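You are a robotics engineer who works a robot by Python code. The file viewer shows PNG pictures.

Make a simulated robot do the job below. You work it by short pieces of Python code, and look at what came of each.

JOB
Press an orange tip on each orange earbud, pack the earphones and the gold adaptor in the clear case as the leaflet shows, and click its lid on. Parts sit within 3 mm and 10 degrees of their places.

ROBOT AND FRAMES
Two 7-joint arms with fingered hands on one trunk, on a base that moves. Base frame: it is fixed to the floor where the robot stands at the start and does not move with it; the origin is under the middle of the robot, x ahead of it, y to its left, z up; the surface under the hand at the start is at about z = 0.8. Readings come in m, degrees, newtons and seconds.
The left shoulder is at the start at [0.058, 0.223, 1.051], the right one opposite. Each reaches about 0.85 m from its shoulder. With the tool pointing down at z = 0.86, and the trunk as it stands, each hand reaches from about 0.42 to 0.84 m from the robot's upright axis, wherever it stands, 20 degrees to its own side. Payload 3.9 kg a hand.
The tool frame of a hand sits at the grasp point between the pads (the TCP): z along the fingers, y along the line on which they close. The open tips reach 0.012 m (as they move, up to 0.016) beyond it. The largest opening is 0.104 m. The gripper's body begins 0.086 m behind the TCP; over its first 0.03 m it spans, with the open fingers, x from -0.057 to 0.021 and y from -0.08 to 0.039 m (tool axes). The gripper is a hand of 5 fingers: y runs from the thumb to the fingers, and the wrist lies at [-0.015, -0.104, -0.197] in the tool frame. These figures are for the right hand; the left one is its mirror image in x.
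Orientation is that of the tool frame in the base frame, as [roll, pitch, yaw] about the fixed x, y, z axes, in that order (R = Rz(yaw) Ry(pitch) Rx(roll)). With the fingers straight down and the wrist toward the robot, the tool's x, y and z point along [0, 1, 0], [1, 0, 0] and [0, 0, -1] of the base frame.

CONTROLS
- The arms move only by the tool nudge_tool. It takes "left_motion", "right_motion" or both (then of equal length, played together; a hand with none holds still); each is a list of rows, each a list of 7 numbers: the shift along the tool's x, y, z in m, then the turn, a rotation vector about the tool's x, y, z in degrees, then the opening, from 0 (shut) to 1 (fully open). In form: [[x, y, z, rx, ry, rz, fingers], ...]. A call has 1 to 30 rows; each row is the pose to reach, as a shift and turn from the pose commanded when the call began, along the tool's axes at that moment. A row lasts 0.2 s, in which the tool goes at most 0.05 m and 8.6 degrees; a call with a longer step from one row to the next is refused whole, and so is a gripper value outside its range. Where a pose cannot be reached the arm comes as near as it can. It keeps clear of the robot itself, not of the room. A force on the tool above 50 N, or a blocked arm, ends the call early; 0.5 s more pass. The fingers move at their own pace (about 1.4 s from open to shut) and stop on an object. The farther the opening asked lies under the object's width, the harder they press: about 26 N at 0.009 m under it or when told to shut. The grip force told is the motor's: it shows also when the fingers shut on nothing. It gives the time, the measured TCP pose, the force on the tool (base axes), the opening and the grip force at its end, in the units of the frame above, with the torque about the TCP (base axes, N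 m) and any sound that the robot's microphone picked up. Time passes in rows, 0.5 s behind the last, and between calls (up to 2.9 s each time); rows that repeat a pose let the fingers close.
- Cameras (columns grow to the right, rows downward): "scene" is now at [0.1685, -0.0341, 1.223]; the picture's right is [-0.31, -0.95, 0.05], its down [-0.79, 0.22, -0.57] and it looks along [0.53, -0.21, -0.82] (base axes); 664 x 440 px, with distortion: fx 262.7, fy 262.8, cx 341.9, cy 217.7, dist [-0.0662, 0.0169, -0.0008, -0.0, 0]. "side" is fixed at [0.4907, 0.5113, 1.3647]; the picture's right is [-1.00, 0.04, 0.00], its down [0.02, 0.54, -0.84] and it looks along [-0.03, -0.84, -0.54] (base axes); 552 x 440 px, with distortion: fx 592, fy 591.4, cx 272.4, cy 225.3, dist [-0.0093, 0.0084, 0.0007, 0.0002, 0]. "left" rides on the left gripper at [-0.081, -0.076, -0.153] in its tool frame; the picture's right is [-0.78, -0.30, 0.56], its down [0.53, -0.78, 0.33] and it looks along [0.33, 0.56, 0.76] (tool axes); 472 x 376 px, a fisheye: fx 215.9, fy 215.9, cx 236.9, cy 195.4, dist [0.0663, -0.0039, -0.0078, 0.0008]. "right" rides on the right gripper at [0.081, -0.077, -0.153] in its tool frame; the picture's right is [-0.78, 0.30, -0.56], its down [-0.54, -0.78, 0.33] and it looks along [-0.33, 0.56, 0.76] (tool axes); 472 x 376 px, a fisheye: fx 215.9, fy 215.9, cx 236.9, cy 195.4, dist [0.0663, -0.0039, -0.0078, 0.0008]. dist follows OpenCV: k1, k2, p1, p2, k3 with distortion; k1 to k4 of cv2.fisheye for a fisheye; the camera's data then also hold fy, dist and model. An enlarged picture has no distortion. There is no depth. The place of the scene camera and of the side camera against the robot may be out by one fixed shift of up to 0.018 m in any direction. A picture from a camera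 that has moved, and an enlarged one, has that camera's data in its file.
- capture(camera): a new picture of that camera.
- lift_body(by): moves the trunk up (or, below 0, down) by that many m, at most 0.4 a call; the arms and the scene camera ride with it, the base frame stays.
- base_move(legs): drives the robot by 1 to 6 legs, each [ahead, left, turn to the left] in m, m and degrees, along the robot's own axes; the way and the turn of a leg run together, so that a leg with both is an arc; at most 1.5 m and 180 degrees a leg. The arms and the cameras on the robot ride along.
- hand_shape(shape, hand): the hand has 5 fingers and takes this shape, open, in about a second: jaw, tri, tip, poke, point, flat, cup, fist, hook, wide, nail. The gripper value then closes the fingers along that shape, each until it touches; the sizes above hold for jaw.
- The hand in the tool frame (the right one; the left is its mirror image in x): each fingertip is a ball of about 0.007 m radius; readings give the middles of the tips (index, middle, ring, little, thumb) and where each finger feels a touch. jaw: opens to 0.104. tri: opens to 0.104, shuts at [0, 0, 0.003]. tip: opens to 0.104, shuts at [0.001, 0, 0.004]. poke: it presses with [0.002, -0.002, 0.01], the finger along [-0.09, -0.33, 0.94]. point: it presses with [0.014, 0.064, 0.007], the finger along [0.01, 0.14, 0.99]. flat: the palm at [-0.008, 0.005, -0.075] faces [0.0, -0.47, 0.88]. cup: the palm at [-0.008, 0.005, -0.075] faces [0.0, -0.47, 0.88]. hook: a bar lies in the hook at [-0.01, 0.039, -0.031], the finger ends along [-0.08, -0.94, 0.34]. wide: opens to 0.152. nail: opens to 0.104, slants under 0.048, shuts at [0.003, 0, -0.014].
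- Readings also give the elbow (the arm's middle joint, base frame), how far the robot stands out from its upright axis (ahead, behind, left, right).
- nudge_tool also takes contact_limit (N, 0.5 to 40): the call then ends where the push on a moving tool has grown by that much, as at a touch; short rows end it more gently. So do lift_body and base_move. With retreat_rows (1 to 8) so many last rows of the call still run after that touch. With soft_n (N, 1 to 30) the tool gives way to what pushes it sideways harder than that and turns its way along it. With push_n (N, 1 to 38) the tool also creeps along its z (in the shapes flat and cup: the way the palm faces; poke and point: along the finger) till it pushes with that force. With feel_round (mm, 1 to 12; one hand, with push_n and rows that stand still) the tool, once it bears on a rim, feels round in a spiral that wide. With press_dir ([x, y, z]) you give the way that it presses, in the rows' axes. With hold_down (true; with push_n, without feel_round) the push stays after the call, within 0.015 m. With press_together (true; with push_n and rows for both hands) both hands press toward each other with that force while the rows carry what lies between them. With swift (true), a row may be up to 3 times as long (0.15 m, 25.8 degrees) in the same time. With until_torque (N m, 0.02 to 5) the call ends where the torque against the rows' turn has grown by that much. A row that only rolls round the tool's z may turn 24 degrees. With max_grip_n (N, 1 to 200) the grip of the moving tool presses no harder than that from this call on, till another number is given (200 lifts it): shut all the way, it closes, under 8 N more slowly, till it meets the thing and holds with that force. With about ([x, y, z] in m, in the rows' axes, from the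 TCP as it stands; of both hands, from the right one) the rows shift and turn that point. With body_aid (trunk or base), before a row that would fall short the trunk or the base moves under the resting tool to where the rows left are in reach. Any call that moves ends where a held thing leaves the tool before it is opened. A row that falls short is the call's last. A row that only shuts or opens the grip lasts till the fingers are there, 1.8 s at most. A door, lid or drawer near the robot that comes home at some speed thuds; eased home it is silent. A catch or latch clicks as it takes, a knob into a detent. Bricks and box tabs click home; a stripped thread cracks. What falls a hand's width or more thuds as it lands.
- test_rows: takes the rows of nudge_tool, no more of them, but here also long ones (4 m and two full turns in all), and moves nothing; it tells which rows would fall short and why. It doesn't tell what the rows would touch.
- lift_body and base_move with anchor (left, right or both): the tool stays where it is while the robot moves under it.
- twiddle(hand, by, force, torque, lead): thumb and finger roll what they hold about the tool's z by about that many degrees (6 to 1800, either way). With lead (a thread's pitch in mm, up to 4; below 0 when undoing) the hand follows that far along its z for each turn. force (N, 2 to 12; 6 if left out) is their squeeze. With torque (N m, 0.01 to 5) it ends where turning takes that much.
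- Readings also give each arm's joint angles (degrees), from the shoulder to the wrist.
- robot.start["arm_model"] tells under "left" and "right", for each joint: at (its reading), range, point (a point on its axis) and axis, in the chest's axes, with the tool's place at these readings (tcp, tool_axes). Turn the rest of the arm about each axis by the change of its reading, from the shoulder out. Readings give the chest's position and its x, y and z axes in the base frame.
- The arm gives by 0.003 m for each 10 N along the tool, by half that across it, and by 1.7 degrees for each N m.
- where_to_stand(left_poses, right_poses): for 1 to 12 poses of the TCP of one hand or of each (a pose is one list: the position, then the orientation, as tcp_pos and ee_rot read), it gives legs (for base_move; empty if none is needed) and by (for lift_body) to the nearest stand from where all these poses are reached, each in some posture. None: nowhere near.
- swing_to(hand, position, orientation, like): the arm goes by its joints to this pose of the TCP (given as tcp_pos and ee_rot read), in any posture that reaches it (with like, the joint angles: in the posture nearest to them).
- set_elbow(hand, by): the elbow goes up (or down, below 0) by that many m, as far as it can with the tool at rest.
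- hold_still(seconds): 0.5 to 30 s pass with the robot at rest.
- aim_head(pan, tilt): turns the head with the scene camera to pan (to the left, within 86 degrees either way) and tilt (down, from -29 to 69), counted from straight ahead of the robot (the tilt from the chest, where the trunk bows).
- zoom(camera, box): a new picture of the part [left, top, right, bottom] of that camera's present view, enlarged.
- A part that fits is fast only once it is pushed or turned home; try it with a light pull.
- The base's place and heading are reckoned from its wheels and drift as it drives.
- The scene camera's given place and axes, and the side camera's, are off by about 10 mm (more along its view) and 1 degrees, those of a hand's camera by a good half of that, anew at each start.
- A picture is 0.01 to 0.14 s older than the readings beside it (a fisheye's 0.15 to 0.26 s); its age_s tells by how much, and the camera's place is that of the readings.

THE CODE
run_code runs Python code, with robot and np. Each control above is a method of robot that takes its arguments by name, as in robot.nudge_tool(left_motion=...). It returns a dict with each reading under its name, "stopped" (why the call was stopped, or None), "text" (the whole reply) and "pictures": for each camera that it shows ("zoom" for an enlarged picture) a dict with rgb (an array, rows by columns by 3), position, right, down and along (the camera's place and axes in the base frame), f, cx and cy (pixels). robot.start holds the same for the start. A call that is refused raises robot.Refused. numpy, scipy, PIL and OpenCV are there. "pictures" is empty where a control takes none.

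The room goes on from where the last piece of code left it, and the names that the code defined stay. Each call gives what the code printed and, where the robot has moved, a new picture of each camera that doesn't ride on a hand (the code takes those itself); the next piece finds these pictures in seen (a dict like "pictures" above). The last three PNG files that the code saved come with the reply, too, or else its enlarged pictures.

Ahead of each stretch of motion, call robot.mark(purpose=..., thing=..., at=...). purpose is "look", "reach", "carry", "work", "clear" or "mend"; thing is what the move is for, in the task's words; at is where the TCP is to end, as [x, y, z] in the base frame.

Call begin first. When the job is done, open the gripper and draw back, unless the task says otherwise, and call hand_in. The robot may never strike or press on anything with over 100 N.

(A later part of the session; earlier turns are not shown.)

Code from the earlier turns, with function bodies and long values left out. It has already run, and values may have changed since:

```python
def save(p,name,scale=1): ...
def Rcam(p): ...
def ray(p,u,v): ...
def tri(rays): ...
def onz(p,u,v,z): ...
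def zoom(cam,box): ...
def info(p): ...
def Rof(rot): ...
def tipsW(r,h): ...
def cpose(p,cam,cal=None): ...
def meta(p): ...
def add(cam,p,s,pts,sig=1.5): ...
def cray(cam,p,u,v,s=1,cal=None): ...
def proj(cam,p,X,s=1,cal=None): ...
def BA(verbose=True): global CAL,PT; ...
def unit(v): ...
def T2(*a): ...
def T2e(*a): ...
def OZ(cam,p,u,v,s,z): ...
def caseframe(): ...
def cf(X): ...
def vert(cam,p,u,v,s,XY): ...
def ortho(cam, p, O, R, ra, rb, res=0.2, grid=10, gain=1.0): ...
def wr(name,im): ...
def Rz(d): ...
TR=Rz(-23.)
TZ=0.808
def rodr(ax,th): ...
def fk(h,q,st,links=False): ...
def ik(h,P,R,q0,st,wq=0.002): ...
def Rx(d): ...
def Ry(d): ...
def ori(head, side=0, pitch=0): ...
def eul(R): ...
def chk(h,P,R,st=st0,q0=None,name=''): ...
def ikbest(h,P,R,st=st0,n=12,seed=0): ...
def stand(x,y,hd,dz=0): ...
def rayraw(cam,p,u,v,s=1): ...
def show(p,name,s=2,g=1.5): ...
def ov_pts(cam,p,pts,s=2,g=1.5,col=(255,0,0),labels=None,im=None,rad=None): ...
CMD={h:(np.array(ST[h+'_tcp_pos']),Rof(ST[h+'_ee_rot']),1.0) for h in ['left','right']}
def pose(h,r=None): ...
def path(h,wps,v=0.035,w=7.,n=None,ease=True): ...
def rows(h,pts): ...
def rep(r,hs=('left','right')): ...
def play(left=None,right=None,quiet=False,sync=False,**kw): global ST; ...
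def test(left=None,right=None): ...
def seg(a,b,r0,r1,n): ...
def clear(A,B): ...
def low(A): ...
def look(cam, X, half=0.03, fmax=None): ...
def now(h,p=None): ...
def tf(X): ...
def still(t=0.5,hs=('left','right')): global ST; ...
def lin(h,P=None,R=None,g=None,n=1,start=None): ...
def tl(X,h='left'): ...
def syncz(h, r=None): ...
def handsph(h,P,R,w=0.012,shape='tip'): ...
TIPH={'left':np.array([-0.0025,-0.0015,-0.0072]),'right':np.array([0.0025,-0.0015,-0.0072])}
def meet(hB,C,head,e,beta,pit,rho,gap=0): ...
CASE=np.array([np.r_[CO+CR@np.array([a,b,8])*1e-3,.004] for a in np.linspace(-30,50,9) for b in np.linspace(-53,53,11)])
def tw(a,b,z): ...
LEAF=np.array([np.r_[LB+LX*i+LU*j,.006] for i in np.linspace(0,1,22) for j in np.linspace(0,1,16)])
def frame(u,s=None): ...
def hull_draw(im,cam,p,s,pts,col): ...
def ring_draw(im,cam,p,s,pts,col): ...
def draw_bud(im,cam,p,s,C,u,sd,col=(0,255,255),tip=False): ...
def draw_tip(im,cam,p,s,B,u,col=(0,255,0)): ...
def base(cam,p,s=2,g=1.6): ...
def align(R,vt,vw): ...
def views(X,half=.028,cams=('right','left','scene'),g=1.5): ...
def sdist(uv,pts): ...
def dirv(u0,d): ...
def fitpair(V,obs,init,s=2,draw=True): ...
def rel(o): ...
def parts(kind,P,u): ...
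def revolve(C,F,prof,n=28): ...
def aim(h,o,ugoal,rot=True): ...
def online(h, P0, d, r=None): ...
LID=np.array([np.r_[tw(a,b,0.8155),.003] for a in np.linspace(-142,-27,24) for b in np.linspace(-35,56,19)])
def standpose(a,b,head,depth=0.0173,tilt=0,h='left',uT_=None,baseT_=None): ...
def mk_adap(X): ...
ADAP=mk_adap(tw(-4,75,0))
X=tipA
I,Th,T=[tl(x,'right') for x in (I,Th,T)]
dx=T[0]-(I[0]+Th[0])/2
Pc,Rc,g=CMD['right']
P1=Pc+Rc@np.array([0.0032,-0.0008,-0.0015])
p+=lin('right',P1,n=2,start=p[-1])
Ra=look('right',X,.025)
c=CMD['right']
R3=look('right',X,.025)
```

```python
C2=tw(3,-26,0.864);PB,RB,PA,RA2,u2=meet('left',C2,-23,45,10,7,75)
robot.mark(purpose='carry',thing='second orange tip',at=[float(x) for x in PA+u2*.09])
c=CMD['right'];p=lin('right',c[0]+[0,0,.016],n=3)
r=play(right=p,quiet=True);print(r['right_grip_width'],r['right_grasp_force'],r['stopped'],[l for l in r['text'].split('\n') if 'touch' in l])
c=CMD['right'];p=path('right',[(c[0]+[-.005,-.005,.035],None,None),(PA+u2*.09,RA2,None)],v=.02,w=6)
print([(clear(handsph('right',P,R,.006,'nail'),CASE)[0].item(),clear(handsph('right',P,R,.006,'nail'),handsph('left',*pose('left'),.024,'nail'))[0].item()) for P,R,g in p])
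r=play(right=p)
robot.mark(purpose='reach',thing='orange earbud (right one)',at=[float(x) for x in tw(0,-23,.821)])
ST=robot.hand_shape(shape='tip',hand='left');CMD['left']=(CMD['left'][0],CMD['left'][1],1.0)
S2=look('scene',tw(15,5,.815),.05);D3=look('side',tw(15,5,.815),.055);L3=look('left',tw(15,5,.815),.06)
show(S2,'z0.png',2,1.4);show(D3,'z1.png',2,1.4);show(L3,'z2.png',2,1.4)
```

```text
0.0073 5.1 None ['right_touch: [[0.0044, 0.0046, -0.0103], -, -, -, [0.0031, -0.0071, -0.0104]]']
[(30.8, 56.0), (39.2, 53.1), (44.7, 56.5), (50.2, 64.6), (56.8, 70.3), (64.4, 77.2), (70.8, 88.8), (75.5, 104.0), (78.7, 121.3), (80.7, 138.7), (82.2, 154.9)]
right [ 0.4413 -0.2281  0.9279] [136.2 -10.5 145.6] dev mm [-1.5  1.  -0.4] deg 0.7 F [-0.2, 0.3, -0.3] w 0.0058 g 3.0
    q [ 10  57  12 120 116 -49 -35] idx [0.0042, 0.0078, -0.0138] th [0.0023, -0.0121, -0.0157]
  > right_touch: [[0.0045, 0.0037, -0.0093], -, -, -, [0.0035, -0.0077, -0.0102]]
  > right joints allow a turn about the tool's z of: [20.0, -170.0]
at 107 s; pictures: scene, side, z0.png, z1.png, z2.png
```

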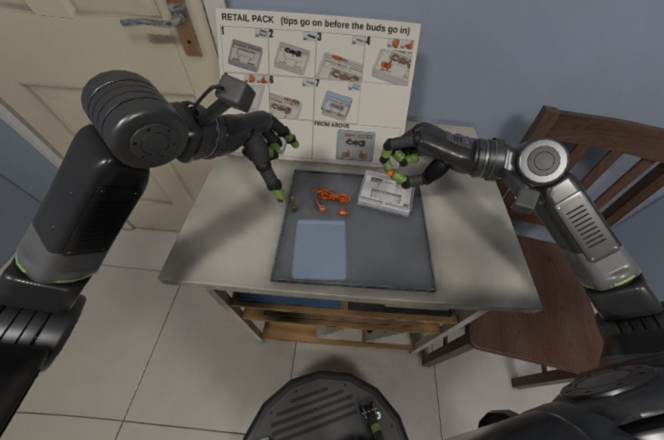

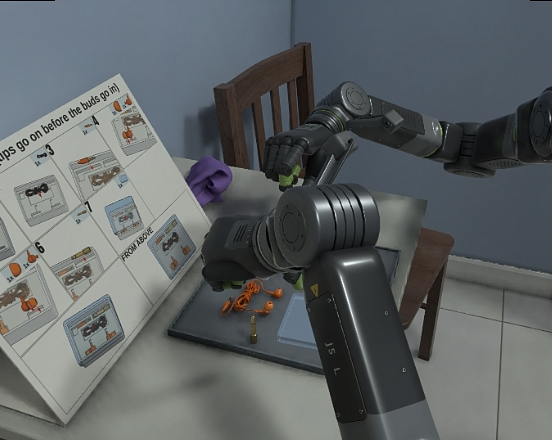

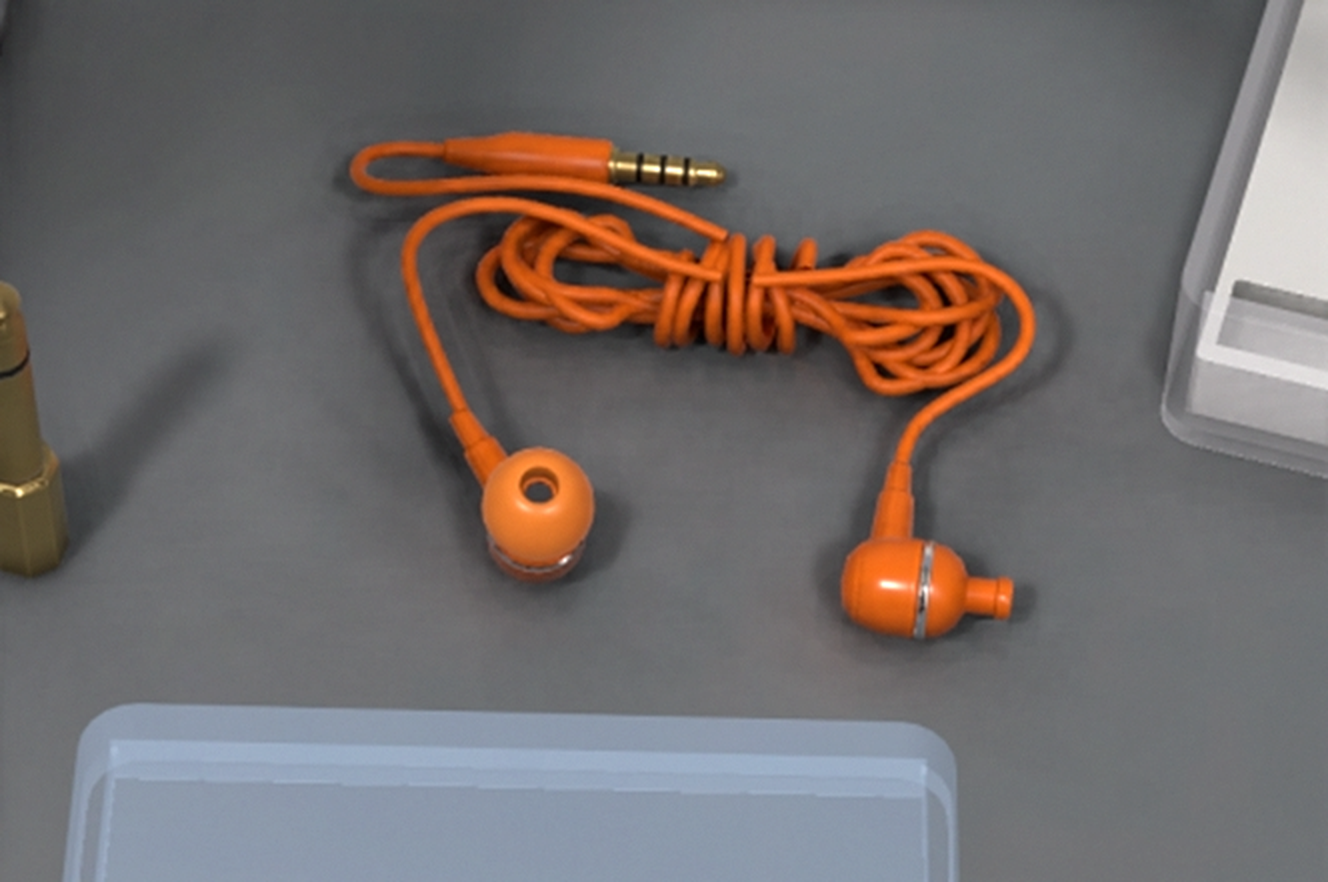

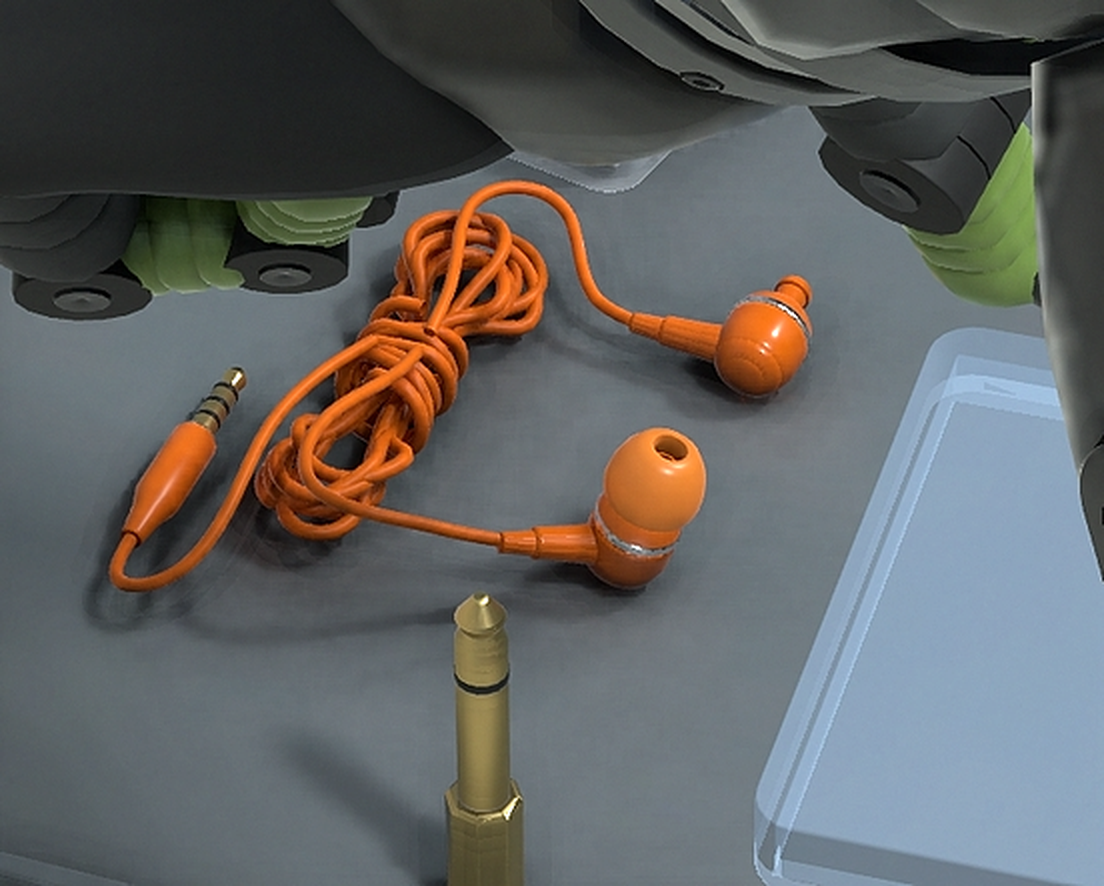

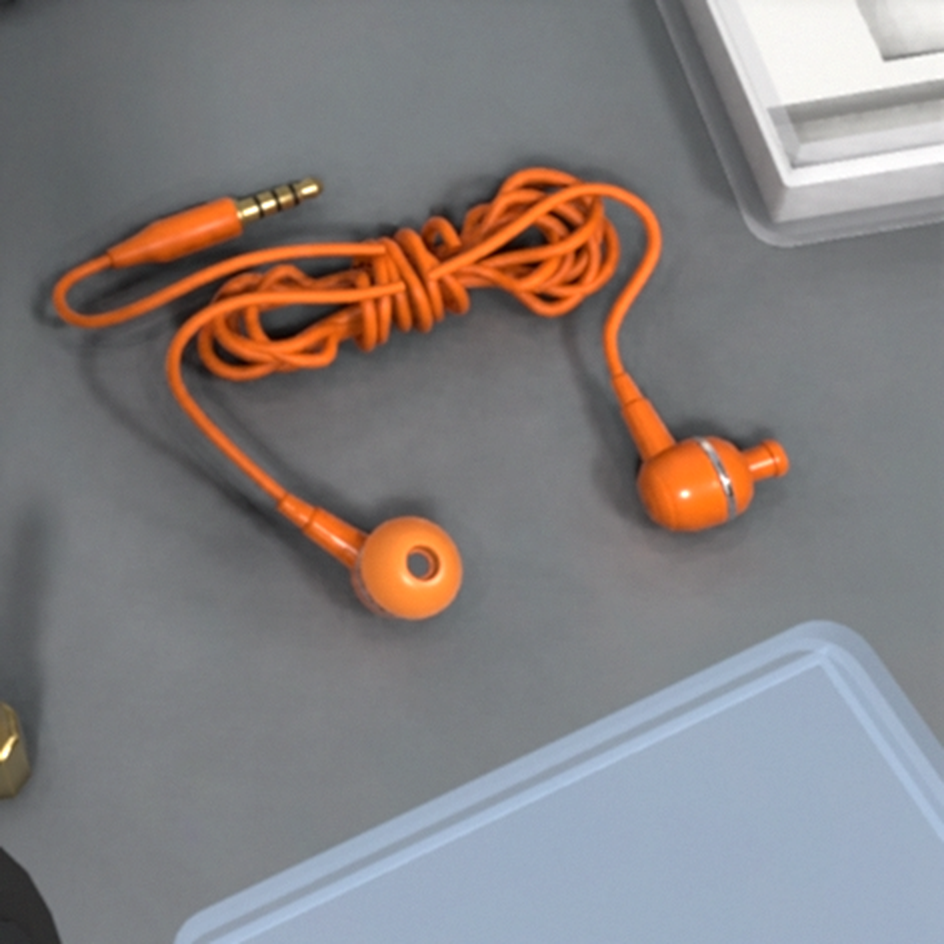

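```python
print(TIPH,TZ)
Xc=tw(10,0,0.815)
S=look('scene',Xc,0.075);D=look('side',Xc,0.075);L=look('left',tw(5,-10,0.815),0.04)
show(S,'s.png',2);show(D,'d.png',2);show(L,'l.png',2)
```

```text
{'left': array([-0.0025, -0.0015, -0.0072]), 'right': array([ 0.0025, -0.0015, -0.0072])} 0.808
at 110 s; pictures: s.png, d.png, l.png
```

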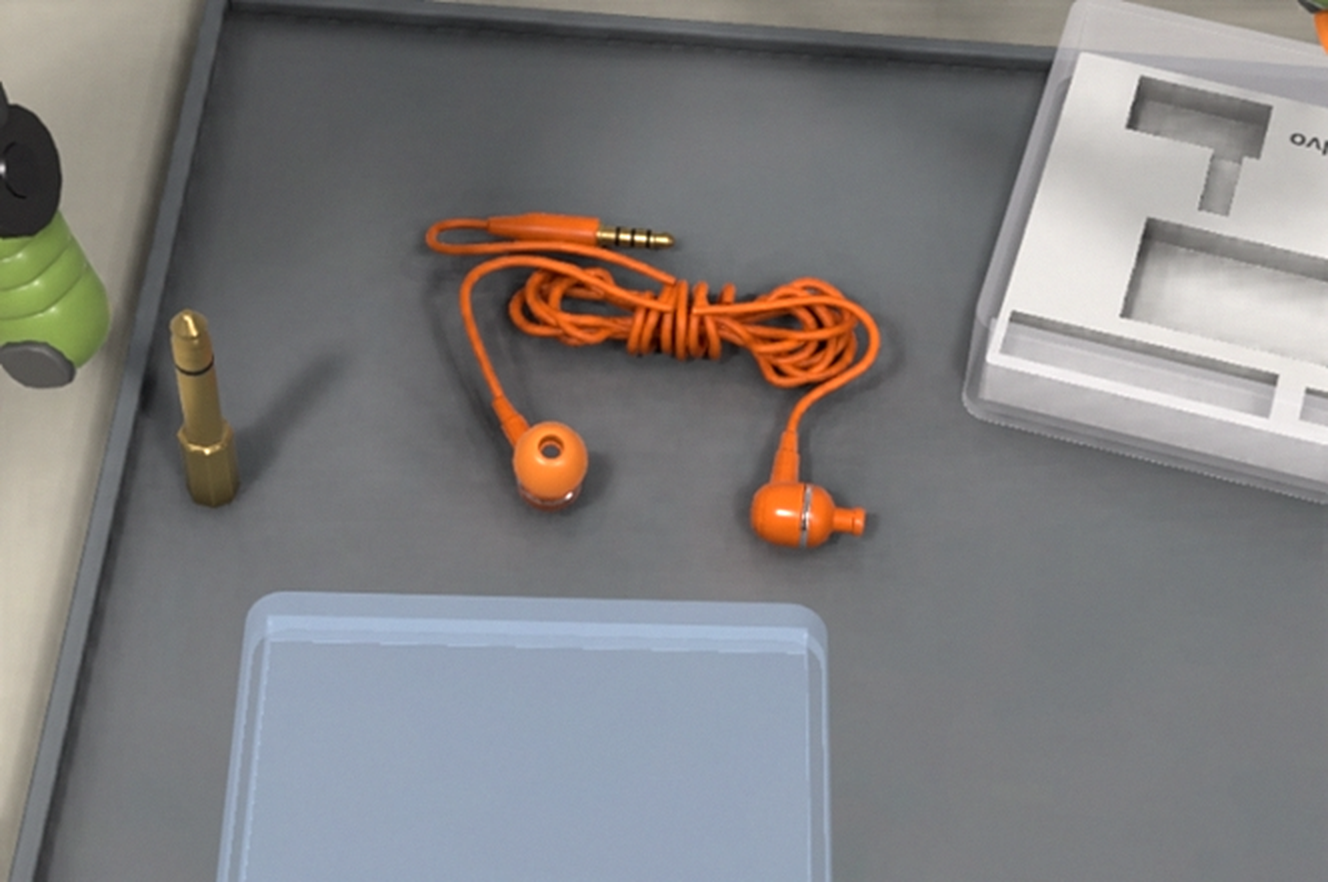

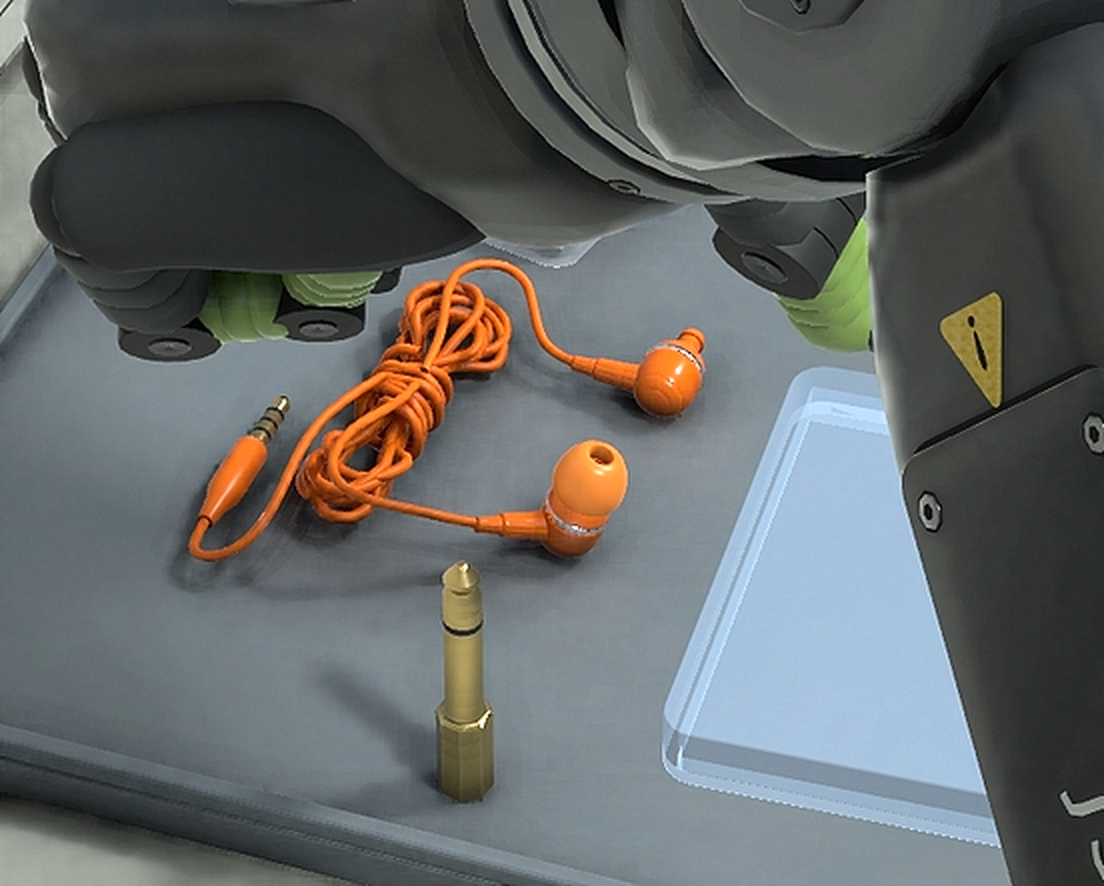

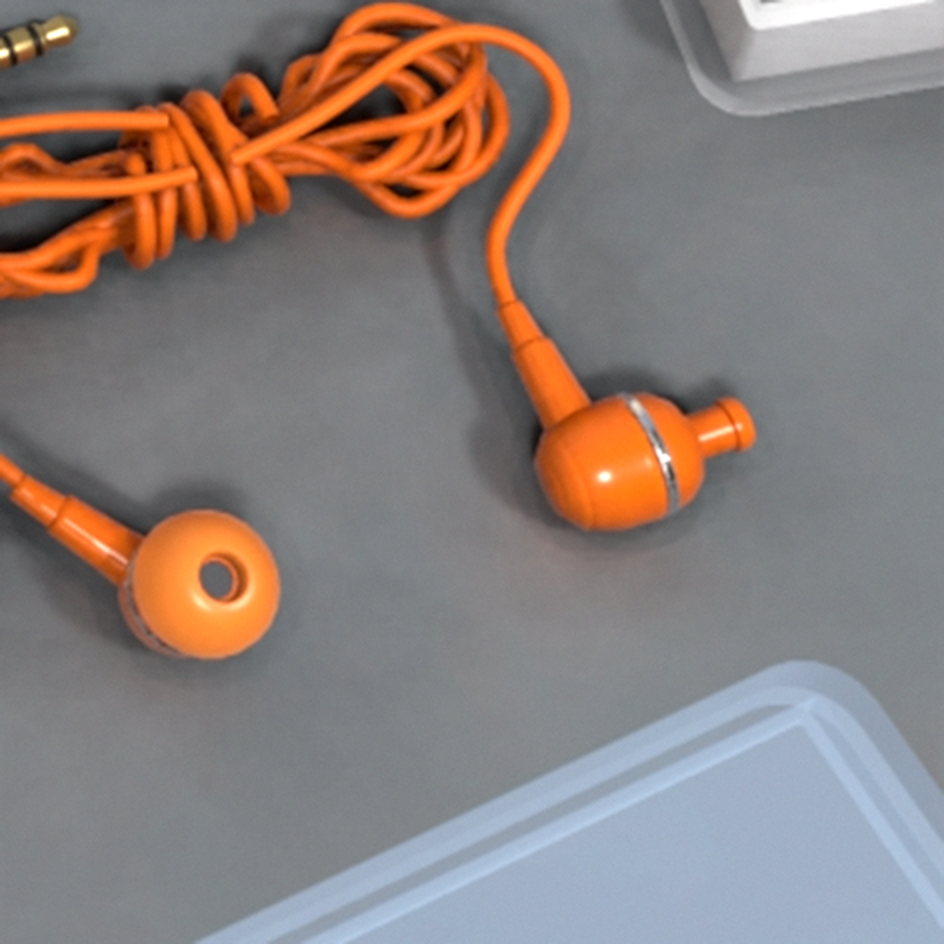

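```python
ne,e1=T2e(('scene',S,866,522,2),('side',D,692,333,2),('left',L,748,421,2))
bc,e2=T2e(('scene',S,793,514,2),('side',D,668,378,2),('left',L,620,461,2))
se,e3=T2e(('scene',S,791,432,2),('side',D,573,362,2),('left',L,508,304,2))
hl,e4=T2e(('scene',S,550,445,2),('side',D,601,455,2),('left',L,221,577,2))
for n,X,e in (('noz',ne,e1),('body',bc,e2),('stem',se,e3),('holeL',hl,e4)): print(n,tf(X),X.round(4),e)
uB=unit(ne-bc);print('u',TR.T@uB,np.linalg.norm(ne-bc))
sB=se-bc;sB=unit(sB-uB*(sB@uB));print('s',TR.T@sB)
# by left camera alone on planes
for n,(u,v,z) in dict(noz=(748,421,.8142),body=(620,461,.8142),stem=(508,304,.8142)).items(): print(n,'L only',tf(OZ('left',L,u,v,2,z)))
for n,(u,v,z) in dict(noz=(866,522,.8142),body=(793,514,.8142),stem=(791,432,.8142)).items(): print(n,'S only',tf(OZ('scene',S,u,v,2,z)))
for n,(u,v) in dict(a=(270,620),b=(810,632)).items(): print('lid',tf(OZ('scene',S,u,v,2,0.8184)))
print(tf(OZ('scene',S,280,592,2,0.8184)),tf(OZ('scene',S,800,604,2,0.8184)))
rep(ST)
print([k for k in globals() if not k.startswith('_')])
```

```text
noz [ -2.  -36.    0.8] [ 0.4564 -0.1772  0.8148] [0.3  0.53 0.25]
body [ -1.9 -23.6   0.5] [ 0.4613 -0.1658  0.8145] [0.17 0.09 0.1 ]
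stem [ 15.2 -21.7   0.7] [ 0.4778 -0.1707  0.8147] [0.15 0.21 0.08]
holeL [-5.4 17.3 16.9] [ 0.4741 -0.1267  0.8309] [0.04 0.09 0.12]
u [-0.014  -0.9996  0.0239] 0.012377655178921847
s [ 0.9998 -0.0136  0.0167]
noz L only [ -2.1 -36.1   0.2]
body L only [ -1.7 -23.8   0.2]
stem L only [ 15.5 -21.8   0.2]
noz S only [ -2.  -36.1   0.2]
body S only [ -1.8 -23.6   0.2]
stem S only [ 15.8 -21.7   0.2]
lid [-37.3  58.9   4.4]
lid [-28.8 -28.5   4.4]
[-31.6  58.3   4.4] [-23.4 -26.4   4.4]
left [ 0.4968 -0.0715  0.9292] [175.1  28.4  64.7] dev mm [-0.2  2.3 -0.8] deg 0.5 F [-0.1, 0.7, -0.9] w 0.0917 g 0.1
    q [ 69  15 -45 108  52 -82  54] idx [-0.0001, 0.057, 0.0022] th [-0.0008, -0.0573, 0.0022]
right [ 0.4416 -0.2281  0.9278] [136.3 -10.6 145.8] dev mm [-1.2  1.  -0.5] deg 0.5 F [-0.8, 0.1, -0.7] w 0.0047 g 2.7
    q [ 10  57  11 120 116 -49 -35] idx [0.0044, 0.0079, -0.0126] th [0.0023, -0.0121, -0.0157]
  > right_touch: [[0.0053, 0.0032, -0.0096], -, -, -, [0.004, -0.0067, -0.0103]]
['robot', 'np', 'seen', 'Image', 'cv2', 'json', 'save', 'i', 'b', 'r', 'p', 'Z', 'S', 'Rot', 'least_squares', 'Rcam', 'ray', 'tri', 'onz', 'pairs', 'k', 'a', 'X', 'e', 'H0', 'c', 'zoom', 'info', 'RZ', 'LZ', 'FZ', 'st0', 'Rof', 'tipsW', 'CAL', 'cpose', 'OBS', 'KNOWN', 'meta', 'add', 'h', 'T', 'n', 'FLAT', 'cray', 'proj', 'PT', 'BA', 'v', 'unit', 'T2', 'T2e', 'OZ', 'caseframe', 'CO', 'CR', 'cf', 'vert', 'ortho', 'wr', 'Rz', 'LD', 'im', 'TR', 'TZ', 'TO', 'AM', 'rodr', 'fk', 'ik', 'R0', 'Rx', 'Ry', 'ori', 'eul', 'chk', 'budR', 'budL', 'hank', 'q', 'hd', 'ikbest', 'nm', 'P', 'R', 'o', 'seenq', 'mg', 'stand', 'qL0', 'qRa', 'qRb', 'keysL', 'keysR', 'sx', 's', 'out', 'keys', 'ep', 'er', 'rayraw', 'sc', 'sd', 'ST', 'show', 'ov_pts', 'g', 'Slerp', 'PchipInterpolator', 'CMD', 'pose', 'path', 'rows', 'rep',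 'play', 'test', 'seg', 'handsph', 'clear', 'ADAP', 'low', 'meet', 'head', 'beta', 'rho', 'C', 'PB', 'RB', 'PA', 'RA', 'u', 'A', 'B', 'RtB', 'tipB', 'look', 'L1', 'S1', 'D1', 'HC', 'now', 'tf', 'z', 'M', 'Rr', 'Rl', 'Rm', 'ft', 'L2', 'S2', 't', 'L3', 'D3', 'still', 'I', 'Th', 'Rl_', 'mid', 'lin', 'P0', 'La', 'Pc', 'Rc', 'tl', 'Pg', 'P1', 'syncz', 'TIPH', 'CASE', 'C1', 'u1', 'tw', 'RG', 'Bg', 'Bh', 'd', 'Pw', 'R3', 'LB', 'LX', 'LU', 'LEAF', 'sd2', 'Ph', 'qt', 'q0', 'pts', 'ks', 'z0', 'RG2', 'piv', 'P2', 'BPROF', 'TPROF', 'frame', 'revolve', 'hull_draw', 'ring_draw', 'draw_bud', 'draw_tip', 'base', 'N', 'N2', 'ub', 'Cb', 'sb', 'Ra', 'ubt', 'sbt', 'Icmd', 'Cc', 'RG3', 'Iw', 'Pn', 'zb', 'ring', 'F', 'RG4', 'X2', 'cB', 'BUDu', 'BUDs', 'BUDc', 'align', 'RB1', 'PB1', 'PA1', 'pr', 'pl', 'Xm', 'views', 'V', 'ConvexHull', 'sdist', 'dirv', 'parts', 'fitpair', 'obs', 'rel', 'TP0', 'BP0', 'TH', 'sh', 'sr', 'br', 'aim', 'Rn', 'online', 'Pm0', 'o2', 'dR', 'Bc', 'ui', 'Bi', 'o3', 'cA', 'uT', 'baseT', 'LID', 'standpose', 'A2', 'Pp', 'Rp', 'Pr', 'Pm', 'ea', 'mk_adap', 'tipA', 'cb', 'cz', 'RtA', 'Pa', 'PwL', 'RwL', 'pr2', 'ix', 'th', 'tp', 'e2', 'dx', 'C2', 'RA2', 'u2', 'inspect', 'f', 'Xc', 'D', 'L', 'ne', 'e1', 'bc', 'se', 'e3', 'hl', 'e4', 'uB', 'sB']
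at 110 s; pictures: none, as the robot has not moved
```

```python
print(np.round([tf(x[:3]) for x in LID[:3]],1),LID.shape,LID[:,3].max(), np.array([tf(x[:3]) for x in LID]).min(0),np.array([tf(x[:3]) for x in LID]).max(0))
print(np.array([tf(x[:3]) for x in ADAP]))
# lid far edge from left camera and scene
for u_,v_ in ((200,942),(500,792),(760,666)): print('lid L',tf(OZ('left',L,u_,v_,2,0.8184)), tf(OZ('left',L,u_,v_,2,0.8084)))
at,e=T2e(('scene',S,188,313,2),('side',D,461,564,2));print('adap top',tf(at),at,e)
BUDL=seg(tuple(hl-[0,0,.005]),tuple(tw(-2,20,0.8145)),.006,.006,3);BUDL=np.array(BUDL)
RG=ori(-23.8,-10,7)
I=bc+uB*0.001+sB*0.0125
Pg=I-RG@np.array([0,0.0122,0.0035]);Pg[2]=0.822
print('Pg',tf(Pg))
A=handsph('left',Pg,RG,0.0114,'tip')
print('adap',clear(A,ADAP),'budL',clear(A,BUDL),'low',low(A),'thumb',tf(Pg+RG@np.array([0,-.0132,.003])))
q=chk('left',Pg,RG,ST)
PB,RB,PA,RA2,u2=meet('left',C2,-23,45,10,7,75)
A=handsph('left',PB,RB,0.0114,'tip');B=handsph('right',PA,RA2,0.006,'nail')
print('meet: adap',clear(A,ADAP),'budL',clear(A,BUDL),'low',low(A),'hands',clear(A,B),'B case',clear(B,CASE),'leaf',clear(B,LEAF))
chk('left',PB,RB,ST,q);chk('right',PA,RA2,ST)
```

```text
[[-142.   -35.     1.5]
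 [-142.   -29.9    1.5]
 [-142.   -24.9    1.5]] (456, 4) 0.003 [-142.   -35.     1.5] [-27.   56.    1.5]
[[-4.  75.  -2. ]
 [-4.  75.   3.7]
 [-4.  75.   9.4]
 [-4.  75.  15.1]
 [-4.  75.  20.9]
 [-4.  75.  26.6]
 [-4.  75.  32.3]
 [-4.  75.  38. ]]
lid L [-28.8  29.5   4.4] [-26.4  28.   -5.6]
lid L [-25.7   1.1   4.4] [-23.2  -1.5  -5.6]
lid L [-23.2 -24.1   4.4] [-20.6 -27.6  -5.6]
adap top [-5.1 75.1 40.9] [ 0.4969 -0.0737  0.8549] [0.02 0.02]
Pg [ -1.9 -24.3   8. ]
adap (np.float64(40.0), 56, 7) budL (np.float64(10.3), 46, 0) low 1.5 thumb [-14.7 -24.9   3.5]
          left   [ 77   3 -77 102  32 -81  72] err 0.0mm 0.0deg margin 26 elbow [0.36 0.22 0.93]
meet: adap (np.float64(23.8), 67, 7) budL (np.float64(20.3), 56, 0) low 40.0 hands (np.float64(2.9), 0, 0) B case (np.float64(31.3), 18, 9) leaf (np.float64(111.7), 56, 65)
          left   [ 61  16 -61 106  44 -48  77] err 0.0mm 0.0deg margin 38 elbow [0.31 0.3  0.86]
          right  [ 16  43  -1 117 101 -49 -35] err 0.0mm 0.0deg margin 27 elbow [ 0.11 -0.45  0.82]
at 110 s; pictures: none, as the robot has not moved
```

```python
pl=path('left',[(Pg+[0.004,0.012,0.055],RG,0.2),(Pg+[0,0,0.016],RG,0.11)],v=0.03)
print(len(pl),[ (clear(handsph('left',P,R,0.104*g,'tip'),ADAP)[0].item()) for P,R,g in pl])
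Bn=handsph('right',*CMD['right'][:2],0.006,'nail')
print([ (clear(handsph('left',P,R,0.104*g,'tip'),Bn)[0].item()) for P,R,g in pl])
robot.mark(purpose='reach',thing='right earbud',at=[float(x) for x in Pg])
play(left=pl+[pl[-1]]*2,max_grip_n=7)
V=views(bc+[0,0,.008],0.03,('left','scene','side'))
print(tf(tipsW(ST,'left')[0]),tf(tipsW(ST,'left')[4]))
```

```text
8 [78.2, 75.7, 73.5, 66.3, 60.2, 55.7, 48.1, 42.2]
[138.9, 123.2, 109.9, 93.8, 77.9, 63.9, 56.4, 54.4]
left [ 0.4582 -0.1669  0.8379] [172.8  10.7  65.8] dev mm [-2.9 -0.5 -0.1] deg 0.8 F [0.3, -0.2, -0.4] w 0.0128 g 0.1
    q [ 70   1 -68 104  28 -87  64] idx [-0.0014, 0.0122, 0.004] th [0.0002, -0.0144, 0.0028]
  > left_mean force: [0.22, -0.14, -0.12]
  > right_mean force: [-0.16, -0.03, 0.07]
  > right_touch: [[0.0054, 0.0034, -0.0095], -, -, -, [0.0029, -0.0068, -0.0106]]
  > left joints allow a turn about the tool's z of: [160.0, -100.0]
[  8.2 -27.9  21.8] [-18.3 -26.2  19.4]
at 112 s; pictures: scene, side, z0.png, z1.png, z2.png
```

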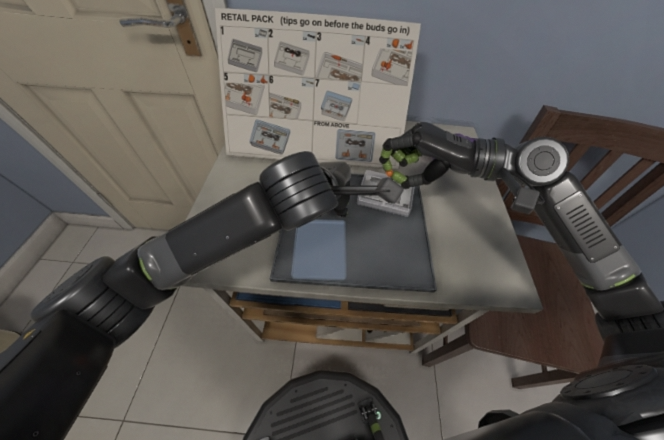

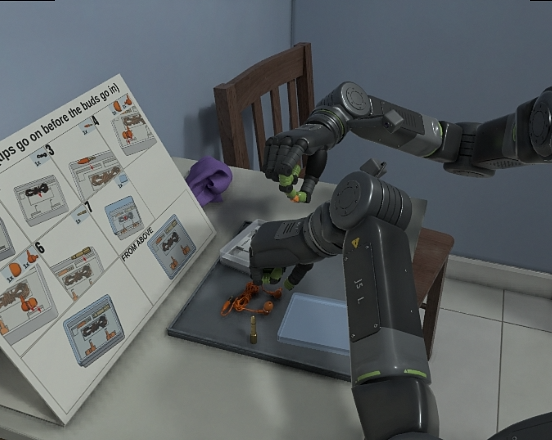

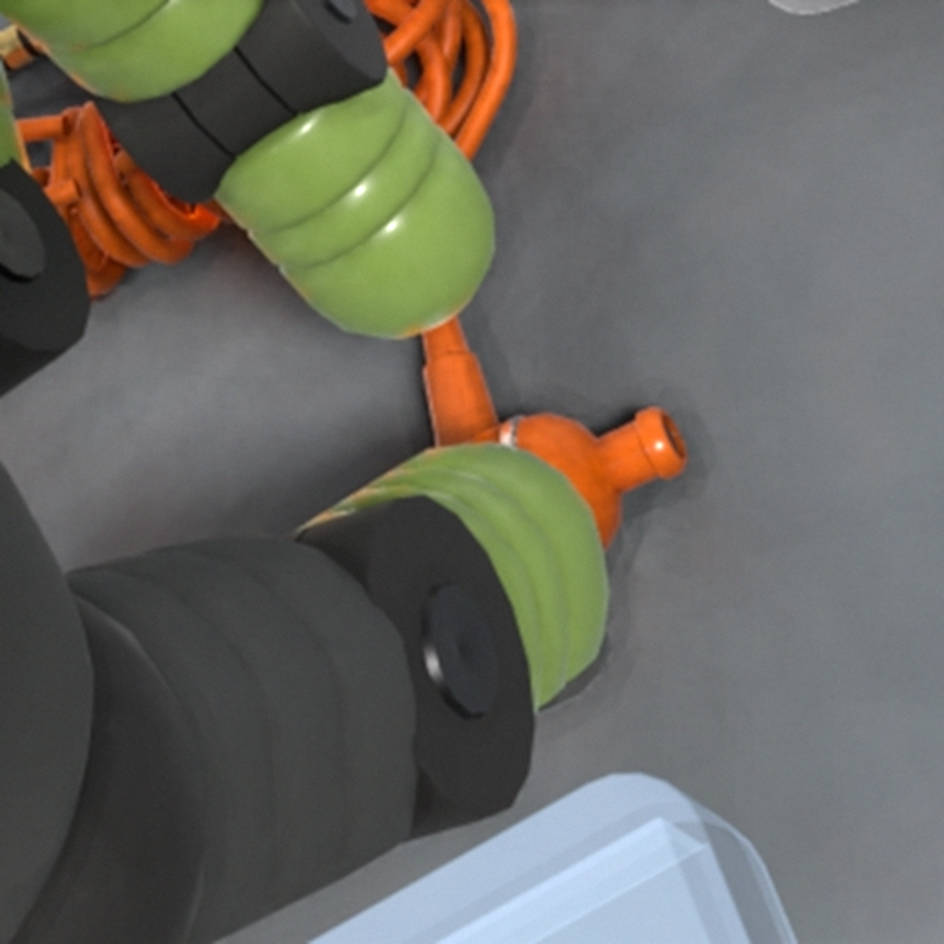

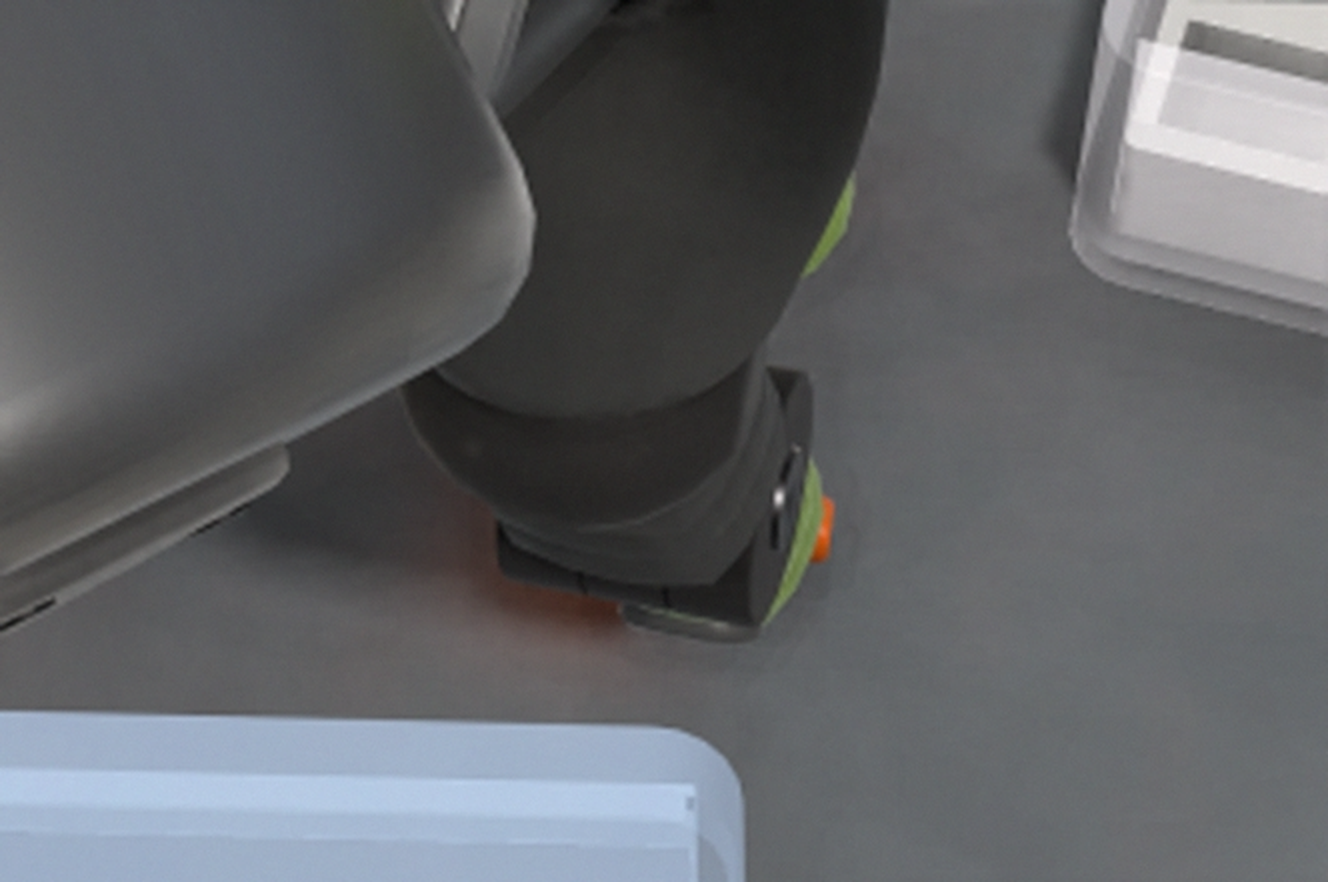

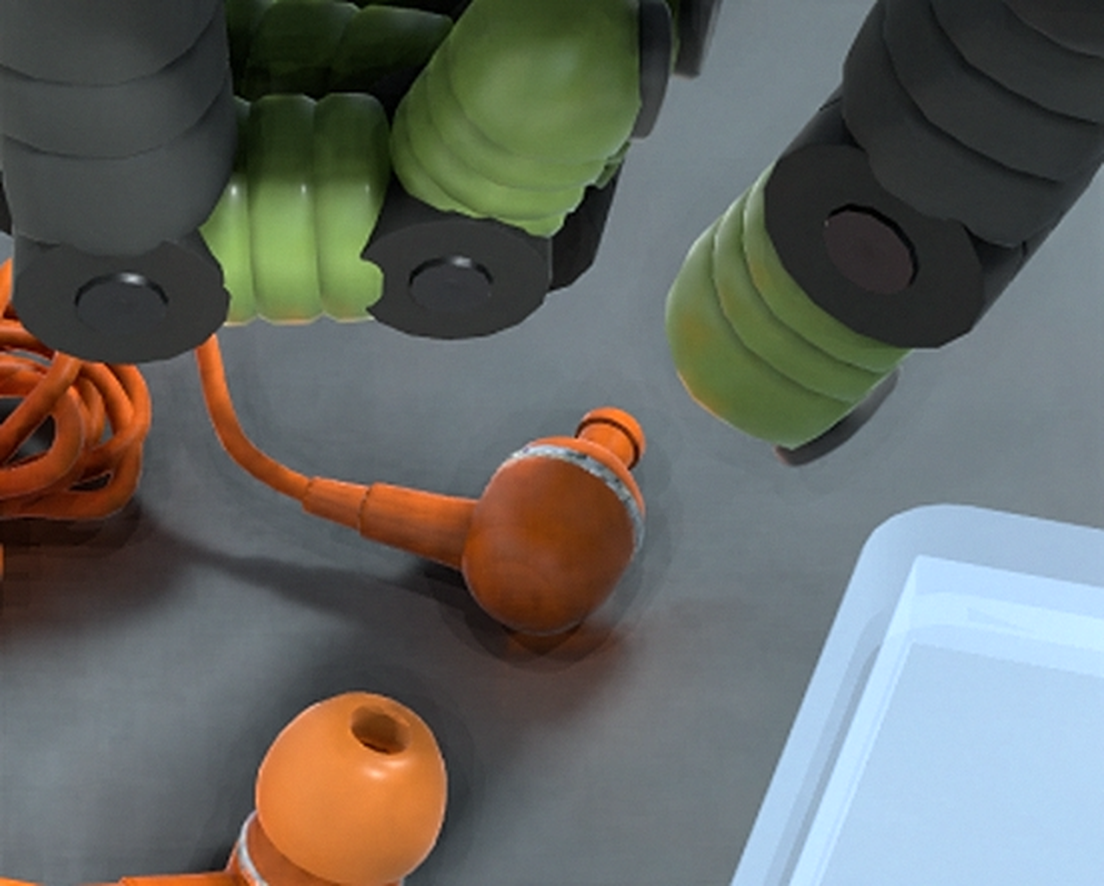

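```python
Pn,Rn=now('left');print('now',tf(Pn),'cmd',tf(CMD['left'][0]),'read',tf(pose('left')[0]),eul(Rn),eul(RG))
print('nozzle by left cam',tf(OZ('left',V['left'],672,441,2,0.8148)),'was',tf(ne))
print('stem joint by left cam',tf(OZ('left',V['left'],448,360,2,0.8147)), 'was',tf(OZ('left',L,531,347,2,0.8147)))
ft=np.array(ST['left_fingertips'])
im=ov_pts('left',V['left'],[Pn+Rn@ft[0],Pn+Rn@ft[4],ne,bc,se])
for X in (Pn+Rn@ft[0],Pn+Rn@ft[4]):
    o,_=cpose(V['left'],'left');ring_draw(im,'left',V['left'],2,revolve(X,frame(unit(X-o)),[(0,.0072)])[0],(255,255,0))
wr('z0.png',im)
im=ov_pts('side',V['side'],[Pn+Rn@ft[0],Pn+Rn@ft[4],ne,bc,se])
for X in (Pn+Rn@ft[0],Pn+Rn@ft[4]):
    o,_=cpose(V['side'],'side');ring_draw(im,'side',V['side'],2,revolve(X,frame(unit(X-o)),[(0,.0072)])[0],(255,255,0))
wr('z1.png',im)
```

```text
now [ -3.5 -25.1  25.4] cmd [ -1.9 -24.3  24. ] read [ -4.3 -25.9  23.9] [172.7377  10.6526  65.6548] [173.   10.   66.2]
nozzle by left cam [ -2.9 -34.9   0.8] was [ -2.  -36.    0.8]
stem joint by left cam [ 10.5 -21.1   0.7] was [ 10.7 -21.6   0.7]
at 112 s; pictures: z0.png, z1.png
```

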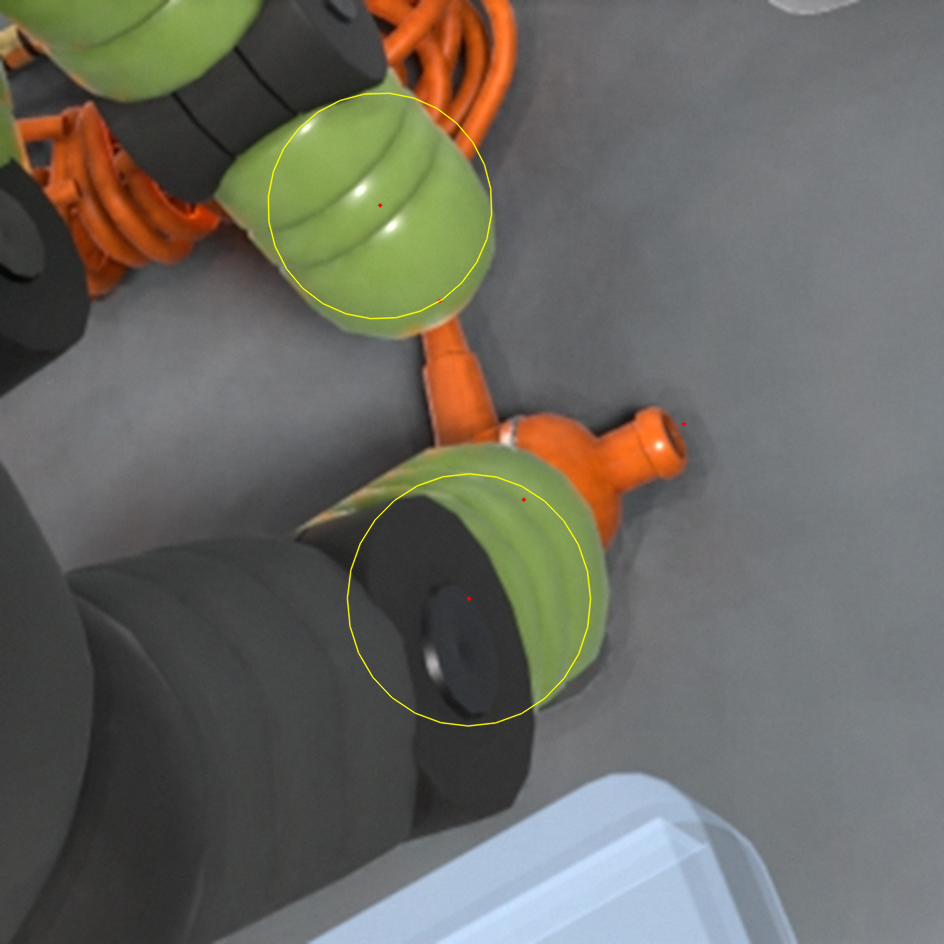

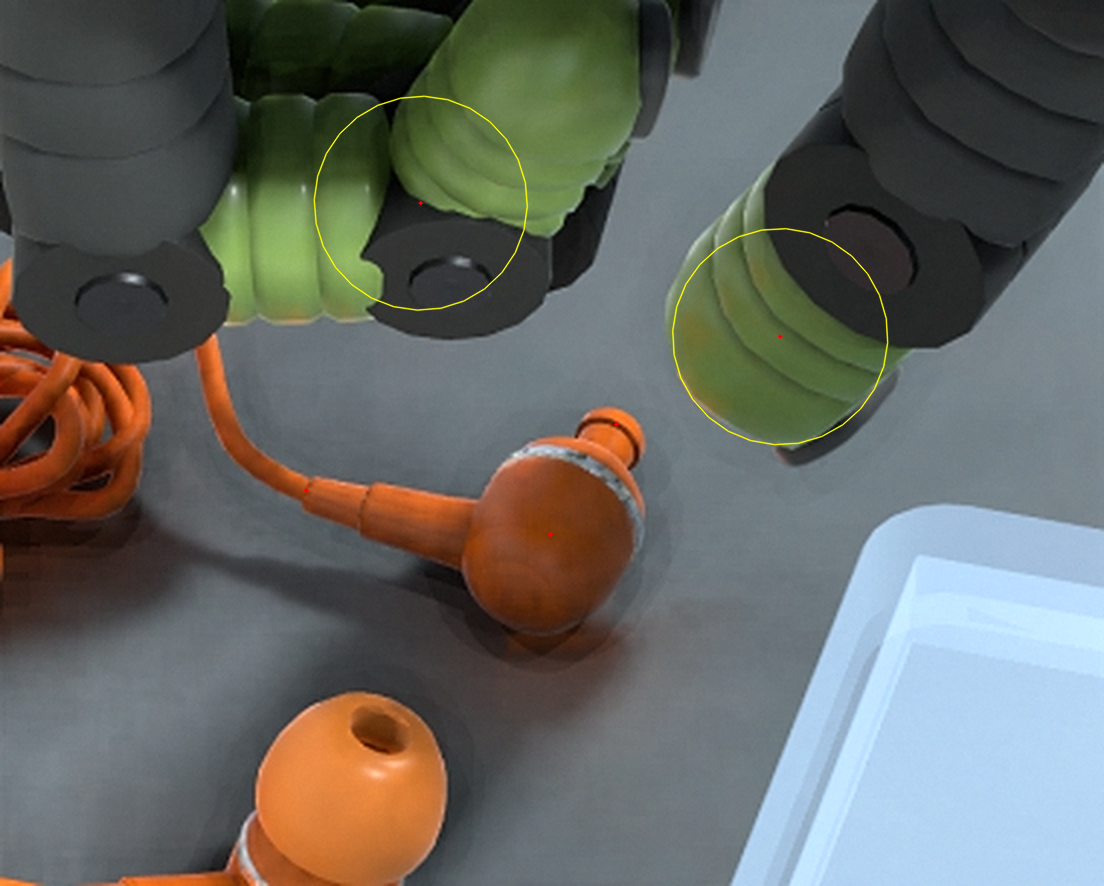

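```python
P0,R0c,g0=CMD['left']
off=TR@np.array([0.0024,0.0027,0])
Pd=P0+off;Pd[2]=0.8215
pl=lin('left',P0+off+[0,0,-0.006],n=2);pl+=lin('left',Pd,n=3,start=pl[-1])
r=play(left=pl+[pl[-1]],contact_limit=3)
V=views(bc,0.025,('left','side'))
print(tf(tipsW(ST,'left')[0]),tf(tipsW(ST,'left')[4]))
```

```text
left [ 0.4627 -0.1636  0.8224] [172.8  10.7  65.8] dev mm [0. 0. 0.] deg 0.0 F [0.0, -0.6, 1.5] w 0.0123 g 0.0
    q [ 69   2 -69 103  27 -84  64] idx [-0.001, 0.0121, 0.004] th [0.0002, -0.0144, 0.0028]
  > left_touch: [[0.0033, 0.0142, 0.0105], -, -, -, [0.0038, -0.0186, 0.0056]]
  > right_touch: [[0.0048, 0.0029, -0.01], -, -, -, [0.0025, -0.0065, -0.0092]]
  > left joints allow a turn about the tool's z of: [160.0, -90.0]
  > stopped in row 6 (left hand): the force on the tool changed by as much as was asked; the commanded pose now lies on the row's line, as far along as the tool got
STOPPED stopped in row 6 (left hand): the force on the tool changed by as much as was asked; the commanded pose now lies on the row's line, as far along as the tool got
[ 11.  -22.8   6.2] [-15.4 -21.4   3.9]
at 115 s; pictures: scene, side, z0.png, z1.png
```

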